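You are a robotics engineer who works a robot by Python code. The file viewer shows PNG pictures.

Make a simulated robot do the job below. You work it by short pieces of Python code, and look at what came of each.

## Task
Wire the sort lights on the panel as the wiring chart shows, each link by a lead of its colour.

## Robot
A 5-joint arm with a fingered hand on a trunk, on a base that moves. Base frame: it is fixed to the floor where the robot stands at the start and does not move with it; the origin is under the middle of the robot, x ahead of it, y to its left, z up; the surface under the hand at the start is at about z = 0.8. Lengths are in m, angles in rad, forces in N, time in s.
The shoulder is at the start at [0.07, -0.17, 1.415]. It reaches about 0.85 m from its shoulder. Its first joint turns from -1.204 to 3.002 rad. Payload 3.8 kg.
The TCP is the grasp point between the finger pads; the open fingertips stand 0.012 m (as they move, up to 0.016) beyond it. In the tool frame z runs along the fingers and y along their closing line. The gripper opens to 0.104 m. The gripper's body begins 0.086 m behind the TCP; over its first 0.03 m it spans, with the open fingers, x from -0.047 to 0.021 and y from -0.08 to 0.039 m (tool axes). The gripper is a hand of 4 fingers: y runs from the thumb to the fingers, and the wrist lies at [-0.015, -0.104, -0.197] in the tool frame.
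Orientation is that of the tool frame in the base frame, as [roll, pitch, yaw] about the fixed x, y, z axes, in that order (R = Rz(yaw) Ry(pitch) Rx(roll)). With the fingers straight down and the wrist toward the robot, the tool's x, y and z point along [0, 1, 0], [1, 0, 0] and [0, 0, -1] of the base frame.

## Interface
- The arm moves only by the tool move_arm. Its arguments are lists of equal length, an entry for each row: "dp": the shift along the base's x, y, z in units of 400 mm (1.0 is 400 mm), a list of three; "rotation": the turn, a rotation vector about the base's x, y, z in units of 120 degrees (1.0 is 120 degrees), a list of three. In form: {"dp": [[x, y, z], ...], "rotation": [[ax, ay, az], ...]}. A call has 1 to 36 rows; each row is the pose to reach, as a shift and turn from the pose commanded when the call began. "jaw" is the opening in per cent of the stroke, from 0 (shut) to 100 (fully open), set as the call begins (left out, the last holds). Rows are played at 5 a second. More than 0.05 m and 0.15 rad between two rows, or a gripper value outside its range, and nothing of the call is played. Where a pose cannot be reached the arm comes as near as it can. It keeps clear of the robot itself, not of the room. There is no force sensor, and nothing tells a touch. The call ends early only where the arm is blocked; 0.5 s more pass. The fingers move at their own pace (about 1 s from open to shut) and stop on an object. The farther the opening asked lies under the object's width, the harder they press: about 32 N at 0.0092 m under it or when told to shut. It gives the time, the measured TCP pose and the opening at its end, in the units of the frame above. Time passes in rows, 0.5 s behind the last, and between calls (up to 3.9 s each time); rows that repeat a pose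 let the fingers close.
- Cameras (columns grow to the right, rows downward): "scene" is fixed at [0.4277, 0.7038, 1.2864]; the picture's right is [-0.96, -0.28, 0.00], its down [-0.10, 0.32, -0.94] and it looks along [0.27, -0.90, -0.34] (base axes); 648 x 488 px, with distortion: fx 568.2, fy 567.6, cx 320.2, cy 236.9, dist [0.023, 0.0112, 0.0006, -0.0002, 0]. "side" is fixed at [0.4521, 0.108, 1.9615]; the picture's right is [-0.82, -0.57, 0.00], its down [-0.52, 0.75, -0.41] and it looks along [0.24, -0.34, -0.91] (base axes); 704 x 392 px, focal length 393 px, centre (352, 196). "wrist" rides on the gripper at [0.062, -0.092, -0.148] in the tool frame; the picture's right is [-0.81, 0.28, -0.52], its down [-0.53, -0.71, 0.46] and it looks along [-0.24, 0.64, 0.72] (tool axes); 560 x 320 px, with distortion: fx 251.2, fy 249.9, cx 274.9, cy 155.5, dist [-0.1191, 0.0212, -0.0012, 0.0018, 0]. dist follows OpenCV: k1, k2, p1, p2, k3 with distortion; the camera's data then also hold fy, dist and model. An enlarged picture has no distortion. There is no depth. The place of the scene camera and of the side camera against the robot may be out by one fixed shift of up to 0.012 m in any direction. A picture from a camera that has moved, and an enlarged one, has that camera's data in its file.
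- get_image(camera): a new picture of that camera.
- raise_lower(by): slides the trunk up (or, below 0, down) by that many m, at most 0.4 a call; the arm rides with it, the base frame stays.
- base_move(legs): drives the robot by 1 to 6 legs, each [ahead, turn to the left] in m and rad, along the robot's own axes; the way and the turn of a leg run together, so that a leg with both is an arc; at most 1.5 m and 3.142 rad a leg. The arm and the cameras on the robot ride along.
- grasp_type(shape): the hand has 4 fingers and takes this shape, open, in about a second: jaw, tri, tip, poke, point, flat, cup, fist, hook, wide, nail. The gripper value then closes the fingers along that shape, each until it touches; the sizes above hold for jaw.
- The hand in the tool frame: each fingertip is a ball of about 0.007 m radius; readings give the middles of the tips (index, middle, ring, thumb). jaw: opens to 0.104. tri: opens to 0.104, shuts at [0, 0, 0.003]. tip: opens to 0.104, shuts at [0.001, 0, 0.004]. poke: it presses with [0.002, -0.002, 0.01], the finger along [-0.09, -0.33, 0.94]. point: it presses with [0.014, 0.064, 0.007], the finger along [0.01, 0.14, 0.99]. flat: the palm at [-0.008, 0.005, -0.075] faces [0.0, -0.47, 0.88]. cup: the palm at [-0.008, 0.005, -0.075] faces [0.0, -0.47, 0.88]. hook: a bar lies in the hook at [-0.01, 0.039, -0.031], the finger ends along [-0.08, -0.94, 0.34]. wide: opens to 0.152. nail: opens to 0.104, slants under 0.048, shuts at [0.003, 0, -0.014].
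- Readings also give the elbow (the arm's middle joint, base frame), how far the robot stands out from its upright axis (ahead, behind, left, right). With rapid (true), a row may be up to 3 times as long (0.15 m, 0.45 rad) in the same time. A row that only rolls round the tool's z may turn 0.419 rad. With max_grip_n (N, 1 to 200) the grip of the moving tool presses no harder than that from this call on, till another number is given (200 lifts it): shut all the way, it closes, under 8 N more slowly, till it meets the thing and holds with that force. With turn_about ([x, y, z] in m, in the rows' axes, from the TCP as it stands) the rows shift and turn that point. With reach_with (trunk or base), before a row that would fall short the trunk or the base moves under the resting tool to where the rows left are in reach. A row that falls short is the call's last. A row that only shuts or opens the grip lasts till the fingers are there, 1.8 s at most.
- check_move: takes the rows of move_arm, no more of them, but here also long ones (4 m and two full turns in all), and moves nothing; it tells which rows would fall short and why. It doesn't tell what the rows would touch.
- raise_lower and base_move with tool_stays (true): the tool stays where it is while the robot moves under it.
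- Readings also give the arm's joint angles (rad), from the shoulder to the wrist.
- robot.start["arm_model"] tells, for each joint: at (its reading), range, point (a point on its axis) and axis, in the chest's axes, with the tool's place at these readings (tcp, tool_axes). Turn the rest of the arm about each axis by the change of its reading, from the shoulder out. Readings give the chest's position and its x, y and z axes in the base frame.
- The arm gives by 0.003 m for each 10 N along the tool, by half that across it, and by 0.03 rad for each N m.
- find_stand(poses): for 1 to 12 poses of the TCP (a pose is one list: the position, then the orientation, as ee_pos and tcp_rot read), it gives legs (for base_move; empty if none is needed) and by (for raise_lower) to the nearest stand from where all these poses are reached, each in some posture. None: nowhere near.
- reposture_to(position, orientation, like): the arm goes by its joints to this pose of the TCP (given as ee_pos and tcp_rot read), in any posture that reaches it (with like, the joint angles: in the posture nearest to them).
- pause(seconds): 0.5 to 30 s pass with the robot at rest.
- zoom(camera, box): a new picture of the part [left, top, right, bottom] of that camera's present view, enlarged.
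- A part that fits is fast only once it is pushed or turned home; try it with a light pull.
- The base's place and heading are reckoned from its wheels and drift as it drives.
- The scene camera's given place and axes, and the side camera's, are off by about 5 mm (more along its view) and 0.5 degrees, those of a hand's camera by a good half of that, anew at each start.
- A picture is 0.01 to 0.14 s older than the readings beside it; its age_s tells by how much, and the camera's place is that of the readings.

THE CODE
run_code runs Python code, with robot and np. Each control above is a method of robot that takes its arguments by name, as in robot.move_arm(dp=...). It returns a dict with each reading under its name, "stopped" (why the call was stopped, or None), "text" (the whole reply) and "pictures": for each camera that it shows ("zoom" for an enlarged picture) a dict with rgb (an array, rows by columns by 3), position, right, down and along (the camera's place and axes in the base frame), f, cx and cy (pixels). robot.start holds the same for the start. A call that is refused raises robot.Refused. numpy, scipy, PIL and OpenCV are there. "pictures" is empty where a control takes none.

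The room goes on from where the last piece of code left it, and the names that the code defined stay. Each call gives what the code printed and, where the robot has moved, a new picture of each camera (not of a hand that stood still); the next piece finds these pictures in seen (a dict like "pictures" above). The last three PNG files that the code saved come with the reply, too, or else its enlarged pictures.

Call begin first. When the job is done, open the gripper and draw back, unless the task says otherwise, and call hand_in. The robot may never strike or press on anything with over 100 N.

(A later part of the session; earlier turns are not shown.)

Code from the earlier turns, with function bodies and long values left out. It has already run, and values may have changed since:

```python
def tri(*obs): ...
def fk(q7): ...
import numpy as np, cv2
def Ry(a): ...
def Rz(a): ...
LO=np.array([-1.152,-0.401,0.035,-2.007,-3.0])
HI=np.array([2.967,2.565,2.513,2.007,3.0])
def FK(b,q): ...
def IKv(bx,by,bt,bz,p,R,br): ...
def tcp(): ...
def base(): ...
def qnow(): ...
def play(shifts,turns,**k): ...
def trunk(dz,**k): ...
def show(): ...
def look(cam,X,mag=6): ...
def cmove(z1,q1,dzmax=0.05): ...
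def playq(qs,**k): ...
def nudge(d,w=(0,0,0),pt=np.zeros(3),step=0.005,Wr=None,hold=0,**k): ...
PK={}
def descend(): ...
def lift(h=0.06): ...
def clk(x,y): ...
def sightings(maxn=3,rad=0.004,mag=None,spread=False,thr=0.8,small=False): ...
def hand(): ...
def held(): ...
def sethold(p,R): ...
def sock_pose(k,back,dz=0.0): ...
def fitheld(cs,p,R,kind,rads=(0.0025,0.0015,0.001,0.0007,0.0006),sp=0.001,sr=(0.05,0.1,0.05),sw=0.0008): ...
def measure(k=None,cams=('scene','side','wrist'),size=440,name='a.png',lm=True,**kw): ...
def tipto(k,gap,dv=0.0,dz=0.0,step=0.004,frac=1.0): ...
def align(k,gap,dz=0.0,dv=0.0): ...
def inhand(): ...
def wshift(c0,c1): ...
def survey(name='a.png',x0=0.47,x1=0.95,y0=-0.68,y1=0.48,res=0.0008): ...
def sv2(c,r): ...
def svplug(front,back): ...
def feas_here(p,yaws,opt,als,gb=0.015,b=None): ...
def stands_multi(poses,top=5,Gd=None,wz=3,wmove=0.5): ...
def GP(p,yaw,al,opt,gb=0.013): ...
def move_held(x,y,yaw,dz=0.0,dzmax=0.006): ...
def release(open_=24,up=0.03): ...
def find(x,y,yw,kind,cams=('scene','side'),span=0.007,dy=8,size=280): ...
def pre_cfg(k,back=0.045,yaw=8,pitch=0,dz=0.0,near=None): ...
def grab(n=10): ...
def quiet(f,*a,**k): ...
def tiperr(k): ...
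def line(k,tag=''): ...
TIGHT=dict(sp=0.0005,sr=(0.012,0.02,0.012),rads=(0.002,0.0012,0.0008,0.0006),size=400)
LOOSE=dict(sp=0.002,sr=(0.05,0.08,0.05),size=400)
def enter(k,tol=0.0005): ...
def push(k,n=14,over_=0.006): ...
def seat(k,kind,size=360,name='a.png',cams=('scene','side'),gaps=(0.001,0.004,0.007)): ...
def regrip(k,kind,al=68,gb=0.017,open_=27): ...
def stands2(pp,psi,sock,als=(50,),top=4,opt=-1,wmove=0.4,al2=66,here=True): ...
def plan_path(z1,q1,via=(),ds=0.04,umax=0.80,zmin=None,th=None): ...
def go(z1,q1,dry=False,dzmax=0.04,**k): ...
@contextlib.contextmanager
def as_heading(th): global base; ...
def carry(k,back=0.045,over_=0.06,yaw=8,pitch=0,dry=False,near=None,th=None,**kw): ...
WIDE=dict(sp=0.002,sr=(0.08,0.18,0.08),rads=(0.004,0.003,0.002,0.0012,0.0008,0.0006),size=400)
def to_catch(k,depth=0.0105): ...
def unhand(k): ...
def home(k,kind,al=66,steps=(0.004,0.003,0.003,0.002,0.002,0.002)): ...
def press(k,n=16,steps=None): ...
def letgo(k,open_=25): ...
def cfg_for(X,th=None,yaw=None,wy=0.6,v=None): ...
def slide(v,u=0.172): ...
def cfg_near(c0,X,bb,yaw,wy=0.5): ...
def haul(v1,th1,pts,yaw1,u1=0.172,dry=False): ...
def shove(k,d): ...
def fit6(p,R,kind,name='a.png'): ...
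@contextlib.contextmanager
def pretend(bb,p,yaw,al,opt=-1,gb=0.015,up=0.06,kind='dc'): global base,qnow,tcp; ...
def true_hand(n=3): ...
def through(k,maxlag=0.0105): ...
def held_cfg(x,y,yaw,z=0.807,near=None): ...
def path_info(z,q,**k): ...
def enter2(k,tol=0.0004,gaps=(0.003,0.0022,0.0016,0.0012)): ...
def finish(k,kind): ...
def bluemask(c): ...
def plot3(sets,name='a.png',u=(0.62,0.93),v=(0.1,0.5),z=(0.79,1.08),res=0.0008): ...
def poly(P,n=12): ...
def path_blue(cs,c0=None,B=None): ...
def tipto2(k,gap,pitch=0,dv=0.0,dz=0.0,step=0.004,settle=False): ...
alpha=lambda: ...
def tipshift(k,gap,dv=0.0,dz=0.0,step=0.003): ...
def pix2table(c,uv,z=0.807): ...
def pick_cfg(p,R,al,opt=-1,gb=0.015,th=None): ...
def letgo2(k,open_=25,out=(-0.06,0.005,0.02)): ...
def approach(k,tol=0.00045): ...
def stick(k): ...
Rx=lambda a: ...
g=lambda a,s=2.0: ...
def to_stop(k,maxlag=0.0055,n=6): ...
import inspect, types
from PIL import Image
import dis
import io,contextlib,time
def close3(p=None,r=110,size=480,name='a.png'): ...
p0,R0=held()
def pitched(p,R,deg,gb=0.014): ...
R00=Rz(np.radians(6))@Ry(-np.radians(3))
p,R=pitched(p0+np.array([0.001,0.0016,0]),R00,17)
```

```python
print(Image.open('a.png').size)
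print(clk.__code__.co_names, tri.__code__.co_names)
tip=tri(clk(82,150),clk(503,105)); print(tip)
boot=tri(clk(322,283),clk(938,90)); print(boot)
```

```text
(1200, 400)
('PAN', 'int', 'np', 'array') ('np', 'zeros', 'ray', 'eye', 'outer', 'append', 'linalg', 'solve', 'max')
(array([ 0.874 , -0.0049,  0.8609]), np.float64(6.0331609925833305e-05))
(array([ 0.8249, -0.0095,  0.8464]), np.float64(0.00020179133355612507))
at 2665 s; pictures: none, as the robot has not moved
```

```python
def from_axis(tip,boot,pl,roll=0):
    d=tip-boot; d=d/np.linalg.norm(d)
    R=Rz(np.arctan2(d[1],d[0]))@Ry(-np.arcsin(d[2]))@Rx(np.radians(roll))
    return tip-pl*d,R
p,R=from_axis(tip[0],boot[0],0.014,1.5); sethold(p,R)
measure('HBEEP',**TIGHT)
measure('HBEEP',**TIGHT)
```

```text
moved in hand [ 0.1 -0.3  0.6] [-0.5 -0.   0. ] ['123/147(pin 60)', '92/102(pin 79)', '88/100(pin 0)'] wrist off [-0.2  0.5 -0.3]
tip-socket (u,v,z) mm [-33.1   2.6   4.4] face [-46.5   1.3   0.4] yaw 5.5 nose-up 16.4 roll 1.0
moved in hand [-0.2 -0.3  0.1] [-0.4  0.  -0.1] ['122/143(pin 57)', '86/101(pin 74)', '92/101(pin 0)'] wrist off [ 0.1  0.3 -0.1]
tip-socket (u,v,z) mm [-33.2   2.5   4.4] face [-46.6   1.3   0.4] yaw 5.5 nose-up 16.4 roll 0.6
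at 2665 s; pictures: a.png
```

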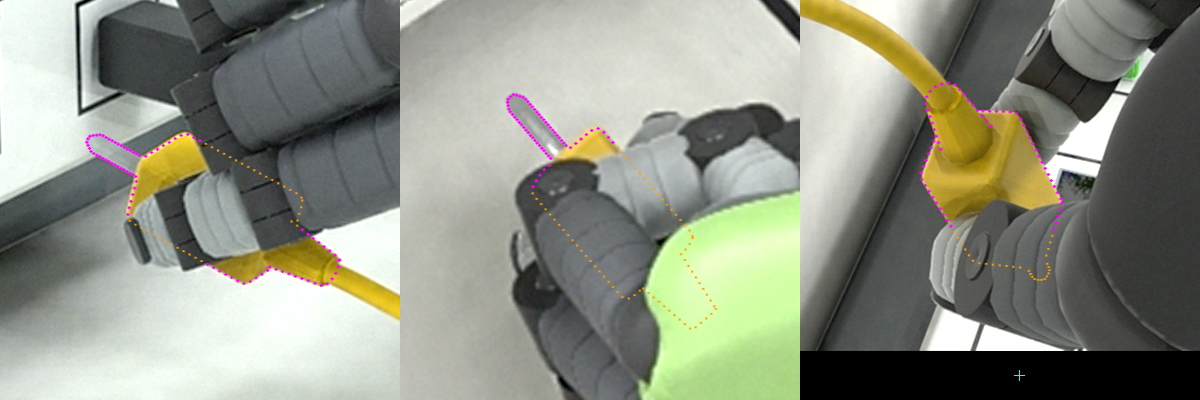

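```python
print(pre_cfg('HBEEP',0.035,0,0), pre_cfg('HBEEP',0.0,0,0))
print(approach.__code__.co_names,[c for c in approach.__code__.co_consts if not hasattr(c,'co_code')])
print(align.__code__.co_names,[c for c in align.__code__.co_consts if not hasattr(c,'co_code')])
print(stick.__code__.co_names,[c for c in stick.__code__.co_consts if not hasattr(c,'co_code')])
align('HBEEP',0.02)
measure('HBEEP',**LOOSE); show(); print(alpha())
```

```text
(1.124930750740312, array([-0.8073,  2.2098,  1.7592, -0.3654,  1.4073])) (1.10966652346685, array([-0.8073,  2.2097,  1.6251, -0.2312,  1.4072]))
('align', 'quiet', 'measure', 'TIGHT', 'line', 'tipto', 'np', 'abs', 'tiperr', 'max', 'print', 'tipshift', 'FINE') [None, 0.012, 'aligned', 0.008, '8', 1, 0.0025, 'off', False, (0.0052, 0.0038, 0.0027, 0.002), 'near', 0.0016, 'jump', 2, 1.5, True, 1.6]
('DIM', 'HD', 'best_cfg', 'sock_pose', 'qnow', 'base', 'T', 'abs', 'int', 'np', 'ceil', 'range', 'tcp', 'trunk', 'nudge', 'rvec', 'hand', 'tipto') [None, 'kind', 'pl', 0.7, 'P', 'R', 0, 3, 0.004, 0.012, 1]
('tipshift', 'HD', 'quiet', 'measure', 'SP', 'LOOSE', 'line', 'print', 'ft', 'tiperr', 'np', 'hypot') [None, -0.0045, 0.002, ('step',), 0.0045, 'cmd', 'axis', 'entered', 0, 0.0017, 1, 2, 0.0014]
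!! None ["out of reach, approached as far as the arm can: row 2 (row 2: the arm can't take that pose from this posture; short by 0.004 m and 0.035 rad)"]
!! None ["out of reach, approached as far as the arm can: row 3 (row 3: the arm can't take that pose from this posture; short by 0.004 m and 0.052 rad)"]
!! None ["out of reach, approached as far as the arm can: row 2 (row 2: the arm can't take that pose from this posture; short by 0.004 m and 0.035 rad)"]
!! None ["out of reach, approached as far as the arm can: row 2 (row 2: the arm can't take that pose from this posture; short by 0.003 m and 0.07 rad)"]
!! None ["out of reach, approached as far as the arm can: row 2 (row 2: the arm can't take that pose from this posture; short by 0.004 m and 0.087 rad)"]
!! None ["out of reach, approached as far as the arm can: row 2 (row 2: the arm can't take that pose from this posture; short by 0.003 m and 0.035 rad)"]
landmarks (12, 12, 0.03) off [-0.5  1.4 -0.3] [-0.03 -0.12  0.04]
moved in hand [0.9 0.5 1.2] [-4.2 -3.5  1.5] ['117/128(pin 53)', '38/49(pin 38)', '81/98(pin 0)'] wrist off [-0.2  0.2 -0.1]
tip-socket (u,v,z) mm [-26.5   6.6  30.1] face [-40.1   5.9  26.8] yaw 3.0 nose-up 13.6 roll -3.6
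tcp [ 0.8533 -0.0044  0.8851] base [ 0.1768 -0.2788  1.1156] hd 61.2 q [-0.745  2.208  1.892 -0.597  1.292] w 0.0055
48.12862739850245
at 2674 s; pictures: scene, wrist, side, a.png
```

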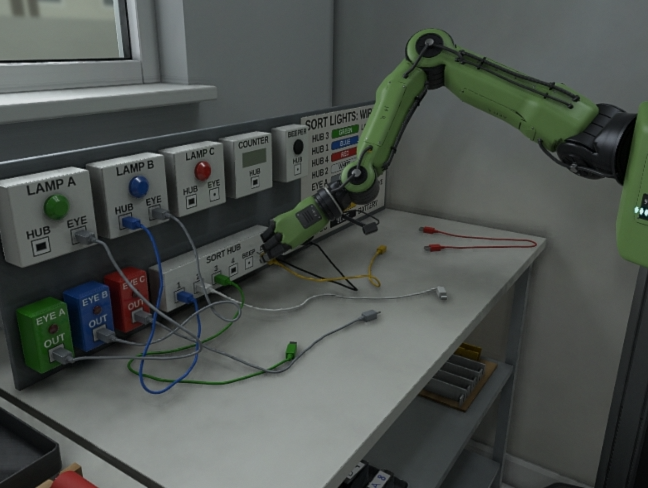

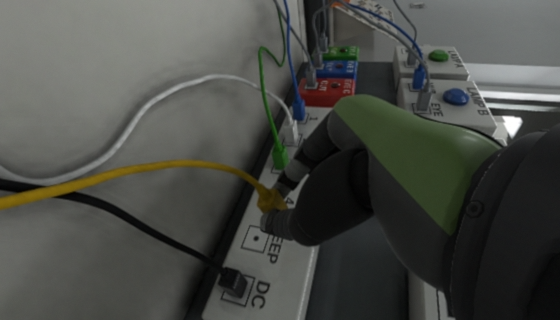

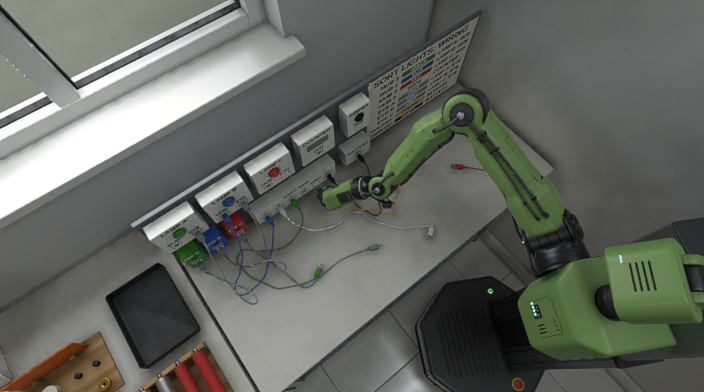

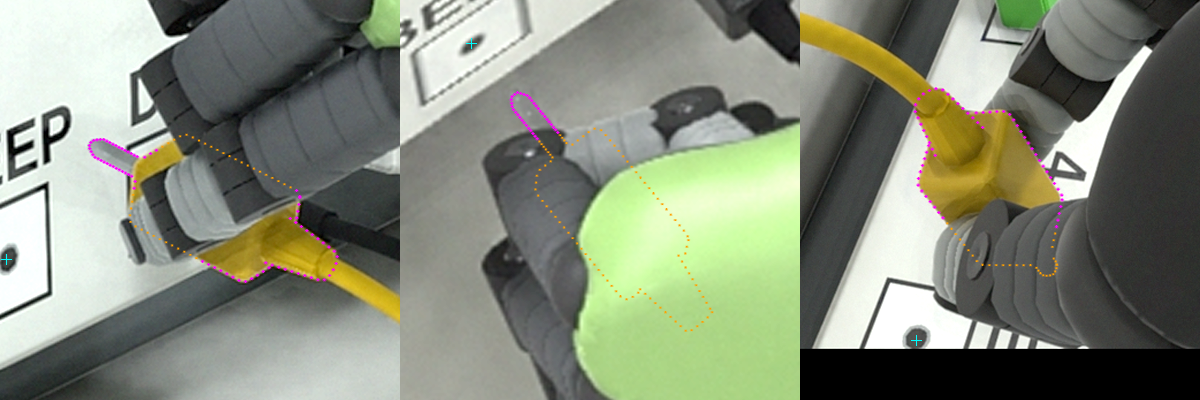

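```python
print(LO,HI,qnow())
print(robot.start['arm_model'] if len(str(robot.start['arm_model']))<1500 else [(j.get('range')) for j in robot.start['arm_model']['joints']])
for th in (55,58,61,64,67,70):
    with as_heading(th):
        try: print(th,pre_cfg('HBEEP',0.035,0,0), pre_cfg('HBEEP',0.0,0,0))
        except Exception as e: print(th,'x')
```

```text
[-1.152 -0.401  0.035 -2.007 -3.   ] [2.967 2.565 2.513 2.007 3.   ] [-0.745  2.208  1.892 -0.597  1.292]
{'at': [-0.92502, 2.10312, 0.0, 2.31692, 0.0, -0.74595, 2.10312], 'range': [[-1.15192, 2.96706], [-0.40143, 2.56563], [0.0, 0.0], [0.03491, 2.51327], [0.0, 0.0], [-2.00713, 2.00713], [-3.00197, 3.00197]], 'point': [[0.0699, -0.1001, 0.0001], [0.0699, -0.1692, 0.0001], [0.1112, -0.257, 0.0312], [0.2254, -0.4618, 0.0802], [0.2615, -0.4275, -0.0012], [0.2936, -0.3148, -0.1542], [0.3267, -0.3148, -0.1982]], 'axis': [[0.0, -1.0, 0.0002], [-0.6019, 0.0002, 0.7986], [0.0, 0.0, 0.0], [0.6881, 0.5077, 0.5185], [0.0, 0.0, 0.0], [0.6881, 0.5077, 0.5185], [0.6018, 0.0, -0.7986]], 'slides': [False, False, False, False, False, False, False], 'tcp': [0.3981, -0.2998, -0.3515], 'tool_axes': [[-0.0002, 1.0, -0.0001], [1.0, 0.0002, 0.0], [0.0, -0.0001, -1.0]]}
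55 (1.0537307037977, array([-0.7151,  2.4092,  1.7465, -0.2258,  1.6266])) (1.0303864083755665, array([-0.715 ,  2.4071,  1.5988, -0.078 ,  1.6244]))
58 (1.0864577223594463, array([-0.7451,  2.2923,  1.7585, -0.2866,  1.5444])) (1.0671844295750526, array([-0.7453,  2.2937,  1.6179, -0.1462,  1.5459]))
61 (1.1145231203356285, array([-0.7622,  2.173 ,  1.7609, -0.3296,  1.4604])) (1.098071639958032, array([-0.7634,  2.1799,  1.6244, -0.1939,  1.4673]))
64 (1.1402424570399585, array([-0.7689,  2.0502,  1.755 , -0.3596,  1.3728])) (1.1257692013974165, array([-0.7717,  2.0642,  1.6213, -0.2272,  1.387 ]))
67 (1.1651627648945797, array([-0.7661,  1.9226,  1.7406, -0.3786,  1.2799])) (1.1519174847823639, array([-0.7714,  1.9458,  1.6089, -0.2488,  1.3036]))
70 (1.1905560210314303, array([-0.754 ,  1.7893,  1.7159, -0.387 ,  1.1801])) (1.1777007446430616, array([-0.7629,  1.8242,  1.5868, -0.2599,  1.2161]))
at 2674 s; pictures: none, as the robot has not moved
```

```python
z,q=pre_cfg('HBEEP',0.040,1,1)
print(z,q)
z0,q0=base()[3],qnow()
for s in (0.25,0.5,0.75,1.0):
    cmove(z0+(z-z0)*s,q0+(q-q0)*s,0.02)
    print(qnow(),held()[0])
measure('HBEEP',**LOOSE); show(); print(alpha())
```

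```text
1.1137717408743832 [-0.7466  2.1516  1.7891 -0.354   1.4177]
short ["out of reach, approached as far as the arm can: row 1 (row 1: the arm can't take that pose from this posture; short by 0.008 m and 0.035 rad)"] [-0.735  2.192  1.878 -0.565  1.286]
short ["out of reach, approached as far as the arm can: row 1 (row 1: the arm can't take that pose from this posture; short by 0.004 m and 0.035 rad)"] [-0.733  2.192  1.864 -0.545  1.297]
[-0.733  2.192  1.859 -0.531  1.304] [ 0.8705 -0.0001  0.885 ]
short ["out of reach, approached as far as the arm can: row 1 (row 1: the arm can't take that pose from this posture; short by 0.008 m and 0.052 rad)"] [-0.73   2.19   1.841 -0.497  1.326]
[-0.731  2.189  1.834 -0.482  1.333] [0.8734 0.0014 0.8818]
short ["out of reach, approached as far as the arm can: row 1 (row 1: the arm can't take that pose from this posture; short by 0.01 m and 0.087 rad)"] [-0.726  2.182  1.824 -0.464  1.337]
short ["out of reach, approached as far as the arm can: row 1 (row 1: the arm can't take that pose from this posture; short by 0.007 m and 0.07 rad)"] [-0.728  2.183  1.813 -0.447  1.347]
short ["out of reach, approached as far as the arm can: row 1 (row 1: the arm can't take that pose from this posture; short by 0.004 m and 0.052 rad)"] [-0.724  2.178  1.805 -0.424  1.358]
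[-0.728  2.178  1.796 -0.408  1.367] [0.877  0.0005 0.8796]
short ["out of reach, approached as far as the arm can: row 1 (row 1: the arm can't take that pose from this posture; short by 0.008 m and 0.087 rad)"] [-0.728  2.176  1.784 -0.386  1.381]
short ["out of reach, approached as far as the arm can: row 1 (row 1: the arm can't take that pose from this posture; short by 0.005 m and 0.07 rad)"] [-0.726  2.173  1.777 -0.372  1.384]
short ["out of reach, approached as far as the arm can: row 1 (row 1: the arm can't take that pose from this posture; short by 0.003 m and 0.052 rad)"] [-0.728  2.173  1.768 -0.356  1.398]
short ["out of reach, approached as far as the arm can: row 1 (row 1: the arm can't take that pose from this posture; short by 0.005 m and 0.035 rad)"] [-0.73   2.171  1.761 -0.34   1.407]
short ["out of reach, approached as far as the arm can: row 1 (row 1: the arm can't take that pose from this posture; short by 0.006 m and 0.035 rad)"] [-0.723  2.164  1.763 -0.332  1.408]
short ["out of reach, approached as far as the arm can: row 1 (row 1: the arm can't take that pose from this posture; short by 0.005 m and 0.017 rad)"] [-0.731  2.166  1.766 -0.328  1.428]
[-0.747  2.175  1.784 -0.354  1.435] [ 0.868  -0.0015  0.8596]
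moved in hand [-0.7 -1.   0.9] [ 0.4 -2.4 -1.7] ['111/115(pin 38)', '0/0(pin 0)', '92/103(pin 0)'] wrist off [0.7 0.1 0.4]
tip-socket (u,v,z) mm [-25.    4.6   4.9] face [-39.    4.8   4. ] yaw -0.7 nose-up 3.8 roll 0.6
tcp [ 0.8548 -0.0044  0.864 ] base [ 0.1767 -0.2788  1.1129] hd 61.2 q [-0.747  2.175  1.784 -0.354  1.435] w 0.0082
35.939283977080485
at 2684 s; pictures: scene, wrist, side, a.png
```

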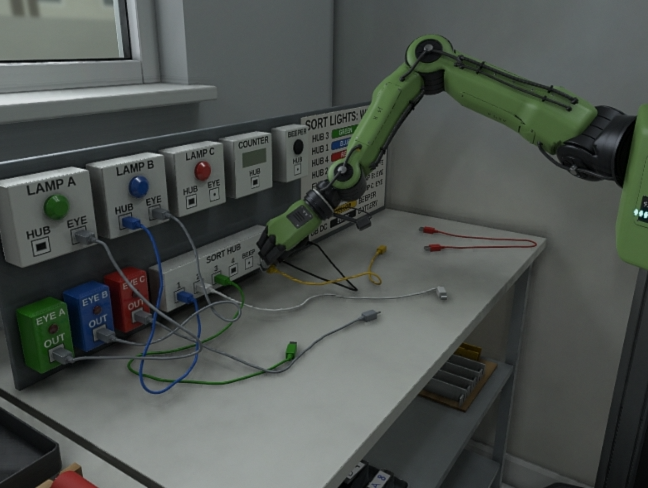

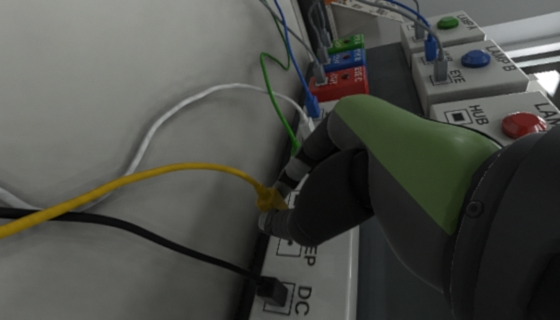

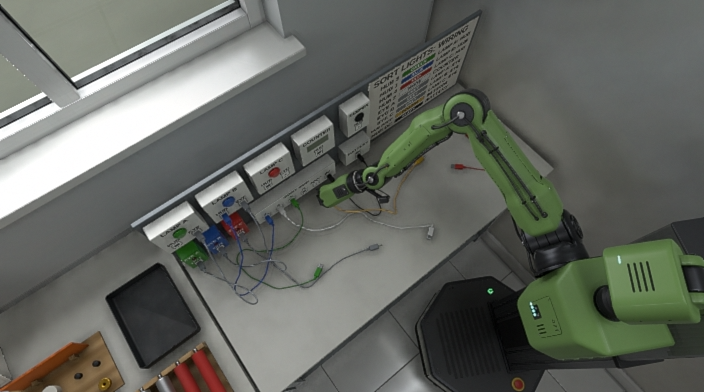

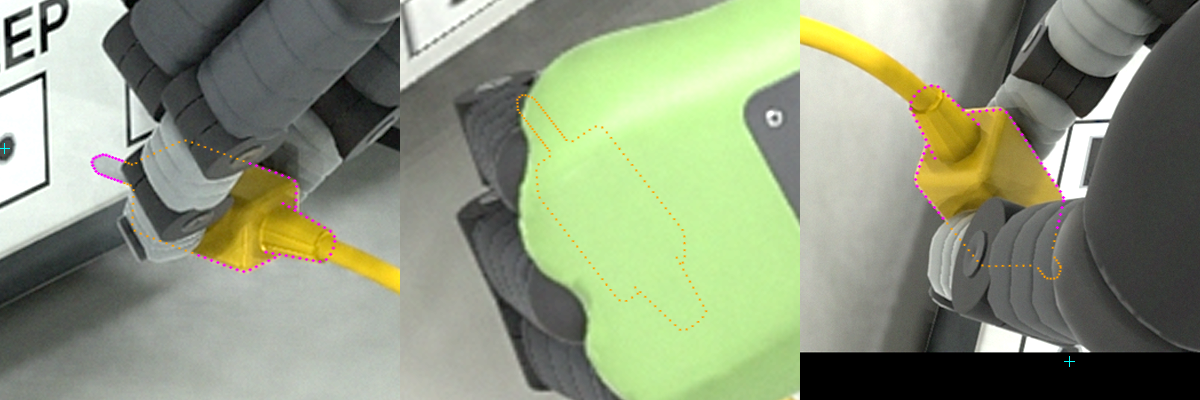

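```python
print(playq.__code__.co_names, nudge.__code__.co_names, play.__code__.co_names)
for d in ([0,-0.003,0],[0,0,-0.003],[0.004,0,0]):
    p0=tcp()[0] if isinstance(tcp(),tuple) else tcp()
    p0=np.array(p0)
    nudge(np.array(d))
    p1=tcp()[0] if isinstance(tcp(),tuple) else tcp()
    print(d,(np.array(p1)-p0)*1000,qnow())
```

```text
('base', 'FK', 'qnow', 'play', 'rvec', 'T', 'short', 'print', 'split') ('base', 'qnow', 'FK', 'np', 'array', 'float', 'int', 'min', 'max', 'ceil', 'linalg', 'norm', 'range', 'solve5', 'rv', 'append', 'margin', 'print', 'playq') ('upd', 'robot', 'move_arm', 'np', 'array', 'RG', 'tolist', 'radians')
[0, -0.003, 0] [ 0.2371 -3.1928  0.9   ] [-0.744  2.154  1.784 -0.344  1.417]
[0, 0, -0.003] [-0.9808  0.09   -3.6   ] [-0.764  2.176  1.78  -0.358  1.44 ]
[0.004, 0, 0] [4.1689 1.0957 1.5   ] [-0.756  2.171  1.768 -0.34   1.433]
at 2686 s; pictures: scene, wrist, side
```

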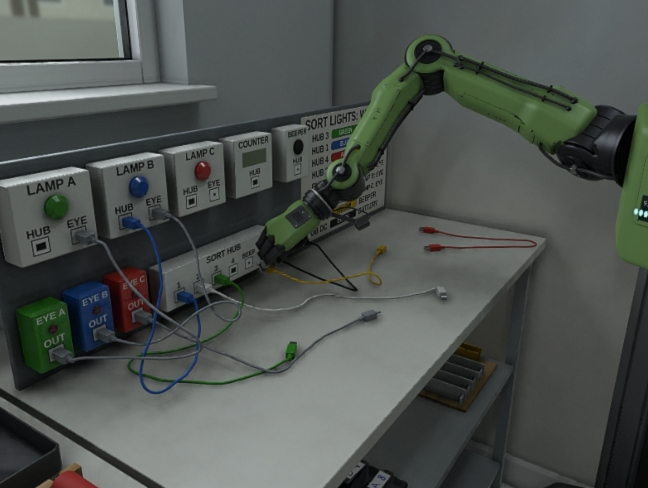

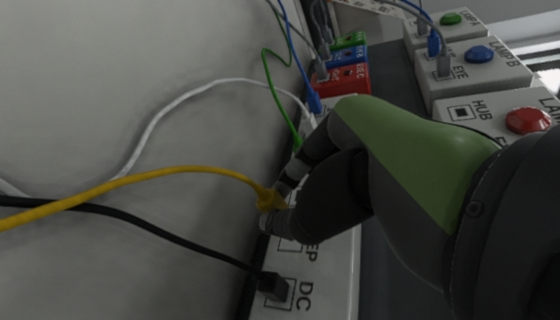

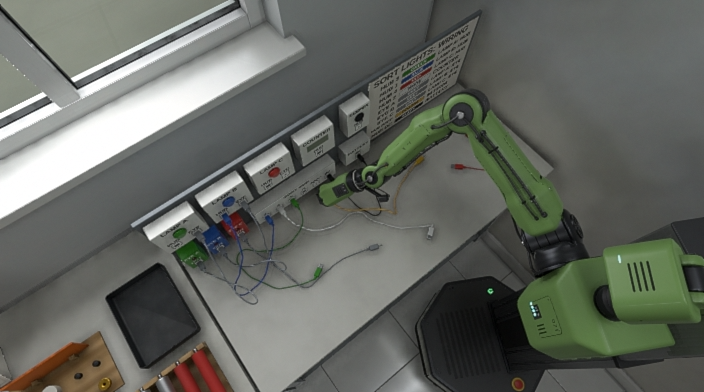

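```python
measure('HBEEP',**TIGHT)
approach('HBEEP',0.0004); show(); print(alpha())
```

```text
landmarks (4, 4, 0.02) off [ 0.1  0.4 -0.4] [-0.1  -0.14  0.01]
moved in hand [ 0.8  0.9 -0.1] [-0.2 -0.5  2.3] ['116/119(pin 40)', '0/0(pin 0)', '89/101(pin 0)'] wrist off [ 0.2  0.2 -0.2]
tip-socket (u,v,z) mm [-20.5   2.9   3. ] face [-34.5   2.5   2. ] yaw 1.6 nose-up 4.2 roll -0.2
!! None ["out of reach, approached as far as the arm can: row 2 (row 2: the arm can't take that pose from this posture; short by 0.004 m and 0.035 rad)"]
aligned tip [-17.1   2.1   0.2] face -31.1 yaw 0.7 nose-up 3.2 roll -0.0 | [-0.3 -0.2  0.3] [ 0.  -0.2 -0. ] ['111/114(pin 33)', '0/0(pin 0)', '89/99(pin 0)']  LM
!! None ["out of reach, approached as far as the arm can: row 3 (row 3: the arm can't take that pose from this posture; short by 0.004 m and 0.017 rad)"]
8 tip [-10.2   0.8  -2.8] face -24.2 yaw -1.5 nose-up 1.4 roll -0.5 | [-0.3  0.   0. ] [-0.4 -0.2 -1.5] ['94/103(pin 17)', '0/0(pin 0)', '88/101(pin 0)']  LM
off
tcp [ 0.8702 -0.0069  0.8582] base [ 0.1764 -0.2784  1.1132] hd 61.2 q [-0.785  2.19   1.695 -0.258  1.506] w 0.0078
32.620518316420764
at 2687 s; pictures: scene, wrist, side, a.png
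```

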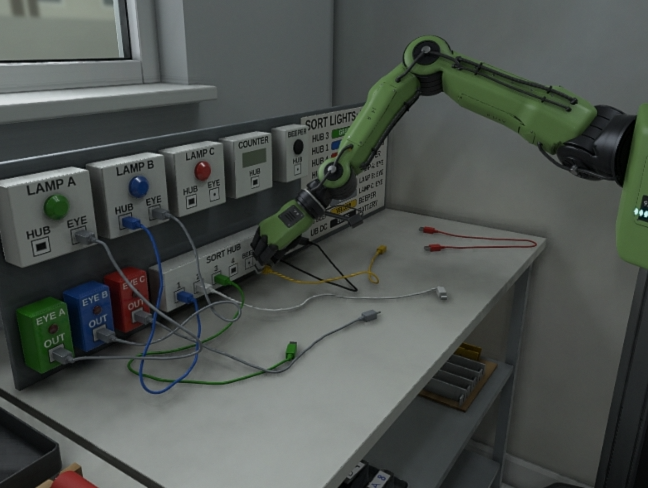

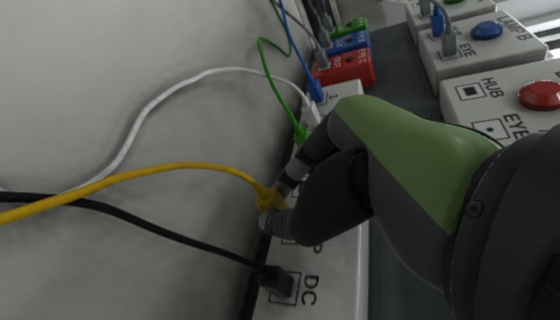

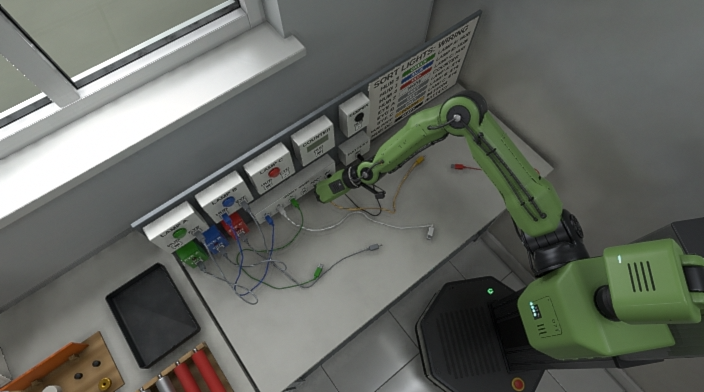

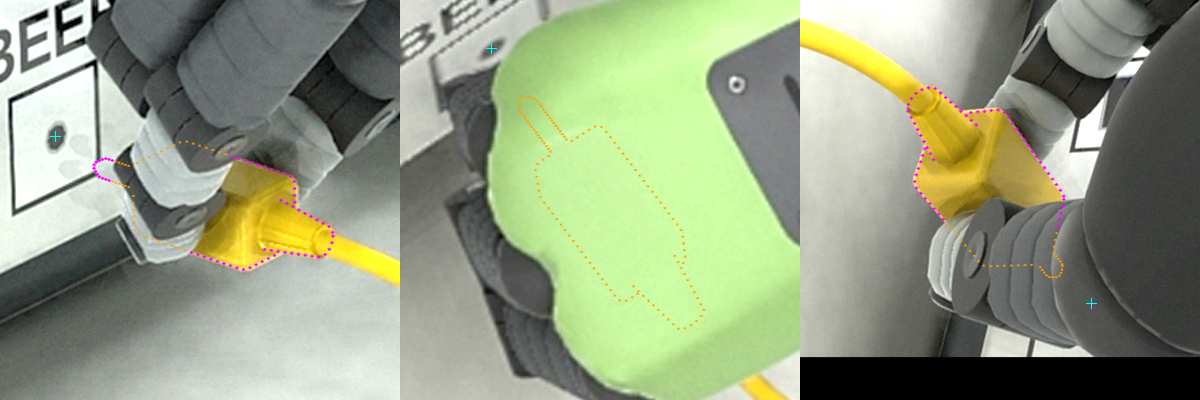

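```python
nudge(np.array([-0.03,0,0.0])); trunk(0.03); show()
b0=base()
for th in (58,61,65,70):
    for xy in [(0.83,0.0),(0.80,0.0),(0.78,-0.22),(0.62,0.02)]:
        s=io.StringIO()
        with contextlib.redirect_stdout(s):
            feas_here(np.array([xy[0],xy[1],0.807]),[-10,5,20,35,50],-1,[52],0.015,b=np.array([b0[0],b0[1],np.radians(th)]))
        print(th,xy,' ; '.join(' '.join(l.split()) for l in s.getvalue().splitlines()))
c=look('scene',np.array([0.76,-0.08,0.82]),3); Image.fromarray(g(c['rgb'])).save('a.png')
```

```text
tcp [ 0.8403 -0.0054  0.8869] base [ 0.1762 -0.278   1.142 ] hd 61.2 q [-0.745  2.159  1.806 -0.333  1.475] w 0.0078
58 (0.83, 0.0) -10 ; 5 1.00b ; 20 0.98b ; 35 0.99b ; 50 0.95b
58 (0.8, 0.0) -10 ; 5 1.00b ; 20 0.98b ; 35 1.01b ; 50 1.00b
58 (0.78, -0.22) -10 ; 5 ; 20 1.34a ; 35 1.29a ; 50 1.25a
58 (0.62, 0.02) -10 ; 5 ; 20 ; 35 ; 50
61 (0.83, 0.0) -10 ; 5 1.02b ; 20 1.03b ; 35 1.05b ; 50 1.03b
61 (0.8, 0.0) -10 ; 5 1.02b ; 20 1.03b ; 35 1.06b ; 50 1.06b
61 (0.78, -0.22) -10 ; 5 ; 20 1.37a ; 35 1.32a ; 50 1.27a
61 (0.62, 0.02) -10 ; 5 ; 20 ; 35 ; 50 1.03b
65 (0.83, 0.0) -10 ; 5 1.05b ; 20 ; 35 ; 50
65 (0.8, 0.0) -10 ; 5 1.28a,1.05b ; 20 ; 35 ; 50
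65 (0.78, -0.22) -10 ; 5 ; 20 1.42a ; 35 1.35a ; 50 1.29a
65 (0.62, 0.02) -10 ; 5 ; 20 ; 35 ; 50
70 (0.83, 0.0) -10 1.14a ; 5 1.23a ; 20 1.18a ; 35 1.19a ; 50 1.16a
70 (0.8, 0.0) -10 1.12a ; 5 1.17a ; 20 1.20a ; 35 1.20a ; 50 1.18a
70 (0.78, -0.22) -10 ; 5 ; 20 1.46a ; 35 1.38a ; 50 1.32a
70 (0.62, 0.02) -10 ; 5 ; 20 1.14a ; 35 1.13a ; 50 1.17a
at 2690 s; pictures: scene, wrist, side, a.png
```

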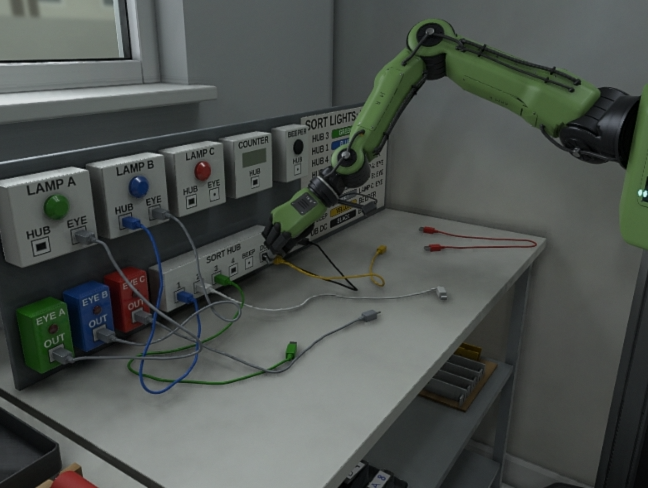

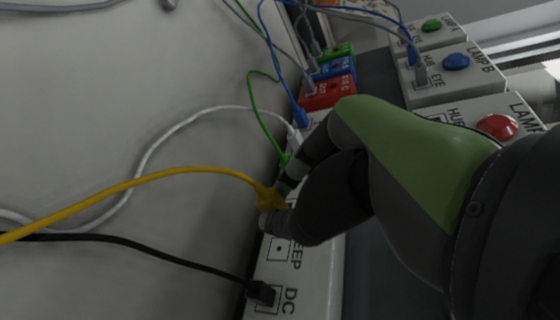

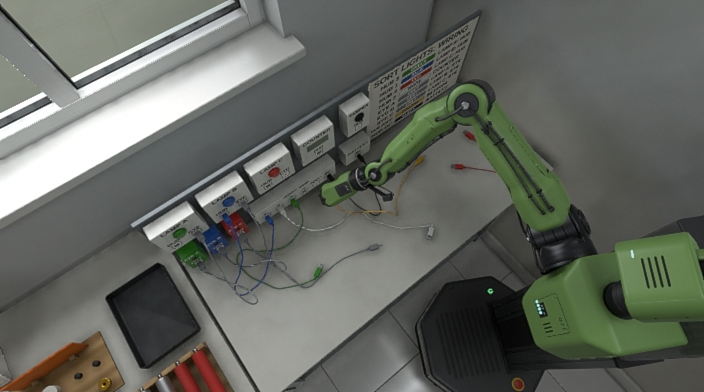

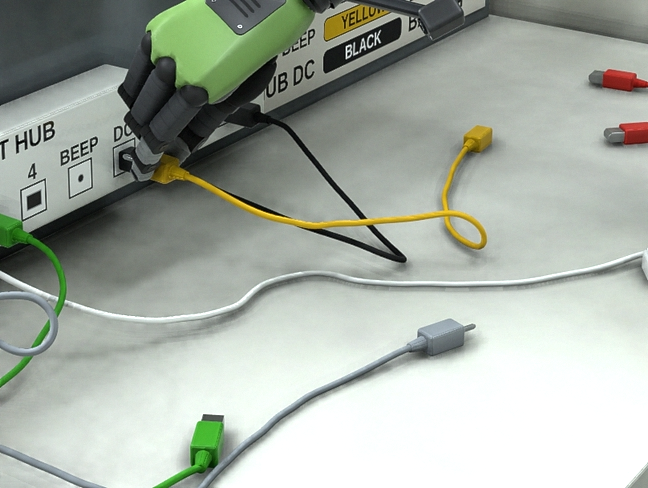

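```python
pL=np.array([0.835,0.015,0.807]); RL=Rz(np.radians(7))
z,q=pick_cfg(pL,RL,52,-1,0.015); print(z,q,base()[3],qnow())
go(z+0.06,q,dry=True)
go(z+0.06,q); show(); print(alpha())
```

```text
1.0074898215668338 [-0.6387  2.2028  2.0252 -0.6517  1.1714] 1.142 [-0.745  2.159  1.806 -0.333  1.475]
clear 0.096
[[ 0.55  0.53  0.52]
 [-0.25 -0.25 -0.25]
 [ 1.09  1.05  1.02]]
lean [124, 121, 118]
short ["out of reach, approached as far as the arm can: row 1 (row 1: the arm can't take that pose from this posture; short by 0.007 m and 0.035 rad)"] [-0.742  2.152  1.831 -0.361  1.447]
short ["out of reach, approached as far as the arm can: row 1 (row 1: the arm can't take that pose from this posture; short by 0.011 m and 0.087 rad)"] [-0.749  2.159  1.848 -0.394  1.438]
short ["out of reach, approached as far as the arm can: row 1 (row 1: the arm can't take that pose from this posture; short by 0.004 m and 0.07 rad)"] [-0.726  2.133  1.866 -0.407  1.388]
short ["out of reach, approached as far as the arm can: row 1 (row 1: the arm can't take that pose from this posture; short by 0.005 m and 0.035 rad)"] [-0.728  2.145  1.88  -0.431  1.384]
short ["out of reach, approached as far as the arm can: row 1 (row 1: the arm can't take that pose from this posture; short by 0.004 m and 0.035 rad)"] [-0.719  2.138  1.915 -0.482  1.321]
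short ["out of reach, approached as far as the arm can: row 1 (row 1: the arm can't take that pose from this posture; short by 0.004 m and 0.052 rad)"] [-0.716  2.133  1.927 -0.496  1.312]
short ["out of reach, approached as far as the arm can: row 1 (row 1: the arm can't take that pose from this posture; short by 0.007 m and 0.087 rad)"] [-0.712  2.135  1.941 -0.518  1.292]
short ["out of reach, approached as far as the arm can: row 1 (row 1: the arm can't take that pose from this posture; short by 0.007 m and 0.07 rad)"] [-0.709  2.135  1.944 -0.522  1.278]
short ["out of reach, approached as far as the arm can: row 1 (row 1: the arm can't take that pose from this posture; short by 0.007 m and 0.052 rad)"] [-0.698  2.129  1.955 -0.536  1.258]
short ["out of reach, approached as far as the arm can: row 1 (row 1: the arm can't take that pose from this posture; short by 0.009 m and 0.035 rad)"] [-0.695  2.133  1.96  -0.541  1.248]
short ["out of reach, approached as far as the arm can: row 1 (row 1: the arm can't take that pose from this posture; short by 0.009 m and 0.035 rad)"] [-0.691  2.138  1.962 -0.546  1.25 ]
short ["out of reach, approached as far as the arm can: row 1 (row 1: the arm can't take that pose from this posture; short by 0.007 m and 0.017 rad)"] [-0.691  2.15   1.963 -0.555  1.253]
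tcp [ 0.8231 -0.0027  0.8853] base [ 0.1755 -0.2783  1.1179] hd 61.2 q [-0.691  2.15   1.963 -0.555  1.253] w 0.006
44.15516112440035
at 2699 s; pictures: scene, wrist, side
```

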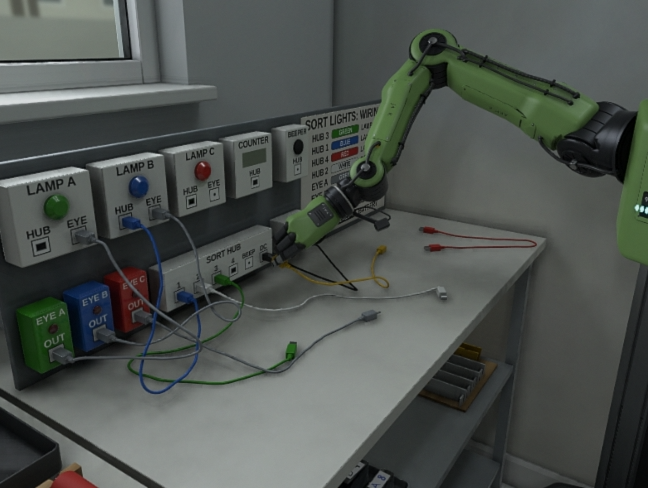

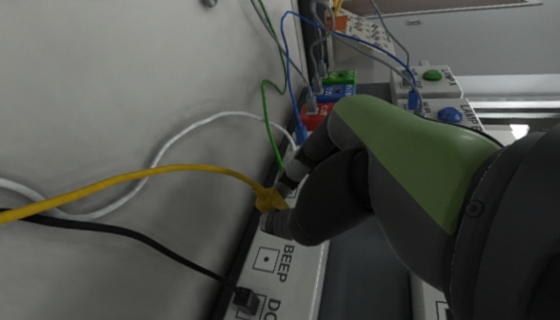

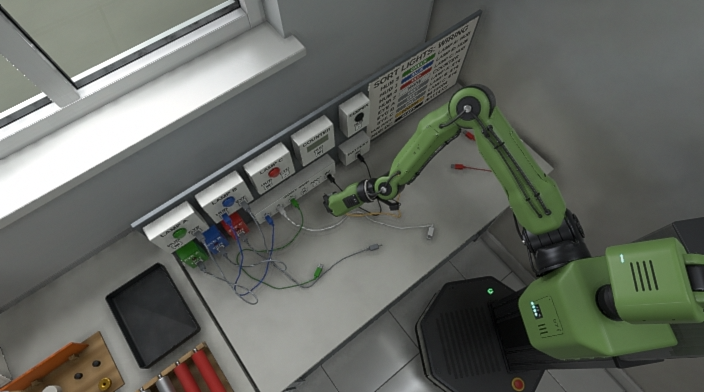

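```python
def gnames(co):
    s=set()
    for ins in dis.get_instructions(co):
        if ins.opname in ('LOAD_GLOBAL','LOAD_NAME'): s.add(ins.argval)
    for c_ in co.co_consts:
        if hasattr(c_,'co_code'): s|=gnames(c_)
    return s
USED={}
for k_,v_ in list(globals().items()):
    f_=getattr(v_,'__wrapped__',v_)
    if isinstance(f_,types.FunctionType) and f_.__globals__ is globals():
        for n_ in gnames(f_.__code__):
            if n_ in globals() and not callable(globals()[n_]) and not isinstance(globals()[n_],types.ModuleType):
                USED.setdefault(n_,[]).append(k_)
for n_,l_ in sorted(USED.items()): print(n_,l_[:6], str(globals()[n_])[:70].replace('\n',' '))
dis.dis(fk)
```

```text
0.012), 'rads': (0.0012, 0.0009, 0.
FS ['calib'] {'wrist': np.float64(0.0003889414293833432), 'scene': np.float64(0.000
FX ['calib'] {'scene': array([-0.0013, -0.0026,  0.0114,  0.002 ,  0.0037, -0.0097]
GB ['fitheld', 'stands2'] 0.015
GH ['hover', 'feas_here', 'GP', 'stands2', 'pretend', 'pick_cfg'] 0.002
GT ['RG', 'b2p', 'p2b', 'base', 'calib', 'shift_GT'] [-0.0063 -0.0013  0.3267  0.    ]
HANDP ['clear', 'clearT', 'armclear', 'path_blue'] [[ 0.      0.0145  0.004 ]  [ 0.     -0.0145  0.003 ]  [ 0.      0.04 
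HANDR ['clear', 'clearT', 'armclear', 'path_blue'] [0.007 0.007 0.009 0.009 0.009 0.009 0.012 0.012 0.014 0.025 0.02  0.0
HD ['grab', 'sock_pose', 'carry', 'held', 'sethold', 'report'] {'P': array([-0.0091,  0.001 ,  0.0104]), 'R': array([[-0.8537,  0.045
HI ['margin', 'plan_path', 'cfg_for', 'cfg_near'] [2.967 2.565 2.513 2.007 3.   ]
JI ['fk', 'axes', 'qnow'] [0, 1, 3, 5, 6]
KIND ['find_sock'] {'LA_hub': 'usb', 'LA_eye': 'jack', 'LB_hub': 'usb', 'LB_eye': 'jack',
LM ['sightings', 'lm_patch', 'lmpos', 'find_lm'] {'l_LA_hub': (array([0.907 , 0.4047, 1.0366]), 0.034, 0.0135), 'l_LA_e
LMP ['find_lm'] {'l_LA_hub': array([[94.8664, 94.4297, 93.4524, ..., 71.    , 70.9445,
LO ['margin', 'plan_path', 'cfg_for', 'cfg_near'] [-1.152 -0.401  0.035 -2.007 -3.   ]
LOOSE ['enter', 'push', 'press', 'to_catch', 'home', 'shove'] {'sp': 0.0015, 'sr': (0.03, 0.04, 0.03), 'rads': (0.002, 0.0015, 0.001
P0 ['zoom_at'] {'scene': {'position': array([0.4277, 0.7038, 1.2864]), 'right': array
PAN ['panels', 'clk'] [({'position': array([0.2067, 0.7903, 1.2851]), 'right': array([-0.830
PC ['grasp_pose'] [0.0007 0.     0.0035]
PK ['hover', 'descend', 'plugpics', 'grab', 'regrip'] {'p': array([ 0.7931, -0.272 ,  0.807 ]), 'R': array([[ 0.5611, -0.827
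PT ['fk'] [[ 0.0699 -0.1001  0.0001]  [ 0.0699 -0.1692  0.0001]  [ 0.1112 -0.257
Q0 ['fk', 'axes'] [-0.925   2.1031  0.      2.3169  0.     -0.746   2.1031]
QT ['travel'] [-0.55  1.3   2.33 -1.55  1.4 ]
R00 ['FK'] [[ 0.9932 -0.1045 -0.052 ]  [ 0.1044  0.9945 -0.0055]  [ 0.0523  0.   
RT0 ['fk'] [[-0.0002  1.      0.    ]  [ 1.      0.0002 -0.0001]  [-0.0001  0.   
SA ['resid'] [[ 0.907   0.4047  1.0168]  [ 0.907   0.3486  1.0168]  [ 0.907   0.269
SH ['FK', 'IKv'] [ 0.07   -0.1693  0.    ]
SK ['collect', 'unpack', 'sightings'] ['LA_hub', 'LA_eye', 'LB_hub', 'LB_eye', 'LC_hub', 'LC_eye', 'CNT', 'B
SP ['stands', 'lmpos', 'sock_pose', 'report', 'measure', 'tipto'] {'LA_hub': array([0.907 , 0.4047, 1.0168]), 'LA_eye': array([0.907 , 0
ST ['upd', 'tcp', 'base', 'qnow', 'show', 'collect'] {'stopped': None, 'text': "time_s: 2699.1\nee_pos: [0.7851, -0.2675, 0
SV ['survey', 'sv2'] {'x1': 0.95, 'y1': 0.48, 'res': 0.0008}
SZ ['look'] {'scene': (648, 488), 'side': (704, 392), 'wrist': (560, 320)}
TEX ['lm_patch'] [[[ 0  0  0]   [ 0  0  0]   [ 0  0  0]   ...   [ 0  0  0]   [ 0  0  0]
TH ['toP', 'resid', 'calib'] -0.30190083323155903
THh ['tex_pts'] 1240
TIGHT ['enter', 'enter2', 'approach'] {'sp': 0.0005, 'sr': (0.012, 0.02, 0.012), 'rads': (0.002, 0.0012, 0.0
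TM ['find_sock'] {'usb': array([[1., 1., 1., ..., 1., 1., 1.],        [1., 1., 1., ...,
TP ['add_tex'] [[[ 0.907   0.47    1.125 ]   [ 0.907   0.4698  1.125 ]   [ 0.907   0.
TRES ['tex_pts', 'lm_patch'] 0.00025
TV0 ['tex_pts', 'lm_patch'] 0.47
TW ['tex_pts'] 2840
TZ0 ['tex_pts', 'lm_patch'] 1.125
UA ['FK', 'IKv'] [ 0.0297  0.     -0.3396]
UF ['unpack', 'tex_pts', 'measure', 'seat'] 0.907
UP ['unpack'] [ True  True  True  True  True  True  True  True False False False Fal
USED ['sightings', 'letgo', 'unhand', 'letgo2'] {'robot': ['Z', 'play', 'trunk', 'full', 'drive', 'go', 'f', 'slide', 
WD ['resid'] [(array([ 0,  2,  3,  4,  7,  8,  9, 10, 11, 12, 13, 14, 15, 16]), arr
WK ['wcam'] {'f': 251.2, 'fy': 249.9, 'cx': 274.9, 'cy': 155.5, 'dist': array([-0.
WM ['wvis'] [[0 0 0 ... 0 0 0]  [0 0 0 ... 0 0 0]  [0 0 0 ... 0 0 0]  ...  [0 0 0 
WT ['FK', 'IKv'] [-0.015  -0.1045 -0.1973]
WX ['wcam', 'calib', 'hand_from'] [-0.0022 -0.0011 -0.0012  0.0044 -0.0021 -0.0012]
ZS ['solz', 'solz_grid'] [0.7  0.71 0.72 0.73 0.74 0.75 0.76 0.77 0.78 0.79 0.8  0.81 0.82 0.83
_a1 ['IKv'] 0.08723387877417474
_a2 ['IKv'] -0.10445430778573447
_ang ['ring'] [0.     0.2618 0.5236 0.7854 1.0472 1.309  1.5708 1.8326 2.0944 2.3562
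_g ['_parts0'] [[0.     0.     1.    ]  [0.     0.4472 0.8944]  [0.     1.     0.    
_l1 ['IKv'] 0.340896245212528
_l2 ['IKv'] 0.28485255835256246
_ts ['stands2'] [-0.5236 -0.4363 -0.3491 -0.2618 -0.1745 -0.0873  0.      0.0873  0.17
_us ['stands2'] (0.13, 0.175)
_vs ['stands2'] [-0.36 -0.33 -0.3  -0.27 -0.24 -0.21 -0.18 -0.15 -0.12 -0.09 -0.06 -0.
robot ['Z', 'play', 'trunk', 'full', 'drive', 'go'] <__main__.Robot object at 0x7f74111b8980>
ts ['feas'] [-0.6981 -0.5236 -0.3491 -0.1745  0.      0.1745  0.3491  0.5236  0.69
vs ['feas'] [-0.4  -0.35 -0.3  -0.25 -0.2  -0.15 -0.1  -0.05 -0.    0.05  0.1   0.
 11           RESUME                   0

 12           LOAD_GLOBAL              0 (np)
              LOAD_ATTR                3 (eye + NULL|self)
              LOAD_CONST               1 (3)
              CALL                     1
              STORE_FAST               1 (R)
              LOAD_GLOBAL              0 (np)
              LOAD_ATTR                5 (zeros + NULL|self)
              LOAD_CONST               1 (3)
              CALL                     1
              STORE_FAST               2 (p)
              BUILD_MAP                0
              STORE_FAST               3 (pts)

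 13           LOAD_GLOBAL              6 (JI)
              GET_ITER
      L1:     FOR_ITER                82 (to L2)
              STORE_FAST               4 (j)

 14           LOAD_FAST                1 (R)
              LOAD_GLOBAL              8 (PT)
              LOAD_FAST                4 (j)
              BINARY_SUBSCR
              BINARY_OP                4 (@)
              LOAD_FAST                2 (p)
              BINARY_OP                0 (+)
              LOAD_FAST_LOAD_FAST     52 (pts, j)
              STORE_SUBSCR

 15           LOAD_GLOBAL             11 (rod + NULL)
              LOAD_GLOBAL             12 (AXN)
              LOAD_FAST                4 (j)
              BINARY_SUBSCR
              LOAD_FAST_LOAD_FAST      4 (q7, j)
              BINARY_SUBSCR
              LOAD_GLOBAL             14 (Q0)
              LOAD_FAST                4 (j)
              BINARY_SUBSCR
              BINARY_OP               10 (-)
              CALL                     2
              STORE_FAST_LOAD_FAST    82 (Rj, p)
              LOAD_FAST                1 (R)
              LOAD_GLOBAL              8 (PT)
              LOAD_FAST                4 (j)
              BINARY_SUBSCR
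              LOAD_FAST                5 (Rj)
              LOAD_GLOBAL              8 (PT)
              LOAD_FAST                4 (j)
              BINARY_SUBSCR
              BINARY_OP                4 (@)
              BINARY_OP               10 (-)
              BINARY_OP                4 (@)
              BINARY_OP                0 (+)
              STORE_FAST_LOAD_FAST    33 (p, R)
              LOAD_FAST                5 (Rj)
              BINARY_OP                4 (@)
              STORE_FAST               1 (R)
              JUMP_BACKWARD           84 (to L1)

 13   L2:     END_FOR
              POP_TOP

 16           LOAD_FAST                1 (R)
              LOAD_GLOBAL              0 (np)
              LOAD_ATTR               17 (array + NULL|self)
              LOAD_GLOBAL             18 (AM)
              LOAD_CONST               2 ('tcp')
              BINARY_SUBSCR
              CALL                     1
              BINARY_OP                4 (@)
              LOAD_FAST                2 (p)
              BINARY_OP                0 (+)
              LOAD_FAST                1 (R)
              LOAD_GLOBAL             20 (RT0)
              BINARY_OP                4 (@)
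              LOAD_FAST                3 (pts)
              BUILD_TUPLE              3
              RETURN_VALUE
at 2699 s; pictures: none, as the robot has not moved
```

```python
GL_=dict(USED)
print(sorted(GL_))
def lst(f):
    out=[];last=None
    for ins in dis.get_instructions(f):
        if ins.opname in('RESUME','PUSH_NULL','CACHE'): continue
        ln=ins.positions.lineno
        if ln!=last: out.append('\n%s:'%ln); last=ln
        out.append(ins.argrepr if ins.argrepr and ins.opname not in('STORE_FAST','STORE_GLOBAL') else (('=>'+ins.argrepr) if ins.argrepr else ins.opname.lower()))
    print(' '.join(out))
lst(FK); lst(IKv)
```

```text
['AM', 'AT', 'AXN', 'BLUE', 'BOX', 'CAMP', 'CAMR', 'DIM', 'EY', 'FA', 'FC', 'FD', 'FINE', 'FS', 'FX', 'GB', 'GH', 'GT', 'HANDP', 'HANDR', 'HD', 'HI', 'JI', 'KIND', 'LM', 'LMP', 'LO', 'LOOSE', 'P0', 'PAN', 'PC', 'PK', 'PT', 'Q0', 'QT', 'R00', 'RT0', 'SA', 'SH', 'SK', 'SP', 'ST', 'SV', 'SZ', 'TEX', 'TH', 'THh', 'TIGHT', 'TM', 'TP', 'TRES', 'TV0', 'TW', 'TZ0', 'UA', 'UF', 'UP', 'USED', 'WD', 'WK', 'WM', 'WT', 'WX', 'ZS', '_a1', '_a2', '_ang', '_g', '_l1', '_l2', '_ts', '_us', '_vs', 'robot', 'ts', 'vs']

7: Rz + NULL b 2 binary_subscr call =>Rb np array + NULL|self b 0 binary_subscr b 1 binary_subscr b 3 binary_subscr build_list call Rb SH @ + =>S 
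8: Rb Ry + NULL q 0 binary_subscr unary_negative call @ Rx + NULL q 1 binary_subscr unary_negative call @ R1, S R1 UA @ + E, R1 Ry + NULL q 2 binary_subscr unary_negative call @ R2, E R2 FA @ + =>W 
9: R2 Ry + NULL q 3 binary_subscr unary_negative call @ Rz + NULL q 4 binary_subscr unary_negative call @ R00 @ =>R 
10: W, R WT @ - R, S E, W build_tuple build_tuple return_value
c q0 q1 s 
14: np broadcast_arrays + NULL|self bx, by bt, bz call unpack_sequence bx, by bt, bz 
15: p, R WT @ + W, R AT @ a, R None None build_slice 0 build_tuple binary_subscr =>xx np cos + NULL|self bt call np sin + NULL|self bt call swap c s 
16: c W 0 binary_subscr bx - * s W 1 binary_subscr by - * + SH 0 binary_subscr - =>dx s unary_negative W 0 binary_subscr bx - * c W 1 binary_subscr by - * + SH 1 binary_subscr - dy, W 2 binary_subscr bz - =>dz 
17: np errstate + NULL|self 'ignore' 'ignore' ('invalid', 'divide') call_kw before_with pop_top 
18: np arccos + NULL|self dx, dx * dy, dy * + dz, dz * + _l1 2 ** - _l2 2 ** - 2 _l1 * _l2 * / call _a1 + _a2 - =>q3 
19: UA 0 binary_subscr _l2 np sin + NULL|self q3 _a2 + call * + =>A UA 2 binary_subscr _l2 np cos + NULL|self q3 _a2 + call * - =>B 
20: np arcsin + NULL|self dy, B / call q1 
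17: None None None call pop_top 
21: br to_bool to L2 np pi q1 - q1 
22: B np cos + NULL|self q1 call * =>Bz 
23: np arctan2 + NULL|self dx, dz unary_negative call np arctan2 + NULL|self A Bz unary_negative call - q0 q0 2.2 + 2 np pi * % 2.2 - q0 
24: c q0 q1 s build_tuple <code object loc at 0x55ffdd74a140, file "<string>", line 24> make_function closure =>loc 
29: loc a call unpack_sequence =>ax =>ay =>az np arcsin + NULL|self np clip + NULL|self ay -1 1 call call =>res np arctan2 + NULL|self ax az unary_negative call =>ph 
30: ph q3 - np pi + 2 np pi * % np pi - =>q5 
31: loc xx call unpack_sequence =>x =>y =>z np cos + NULL|self ph call x * np sin + NULL|self ph call z * + =>x2 
32: np arctan2 + NULL|self x2 y call =>q6 
33: UA 0 binary_subscr 0 q1 * + np sin + NULL|self q1 call UA 2 binary_subscr * np cos + NULL|self q1 call UA 2 binary_subscr * =>ez =>ey =>ex 
34: np cos + NULL|self q0 call ex * np sin + NULL|self q0 call ez * - np sin + NULL|self q0 call ex * np cos + NULL|self q0 call ez * + =>ez =>ex 
35: ex SH 0 binary_subscr + =>ex ey SH 1 binary_subscr + =>ey 
36: np stack + NULL|self bx c ex * + s ey * - by s ex * + c ey * + bz ez + build_list -1 call =>E 
37: np stack + NULL|self q0 q1 q3 q5 q6 build_list -1 call res E build_tuple return_value 
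17: push_exc_info with_except_start to_bool to L3 reraise pop_top pop_except pop_top pop_top extended_arg to L1 
None: copy pop_except reraise
at 2699 s; pictures: none, as the robot has not moved
```

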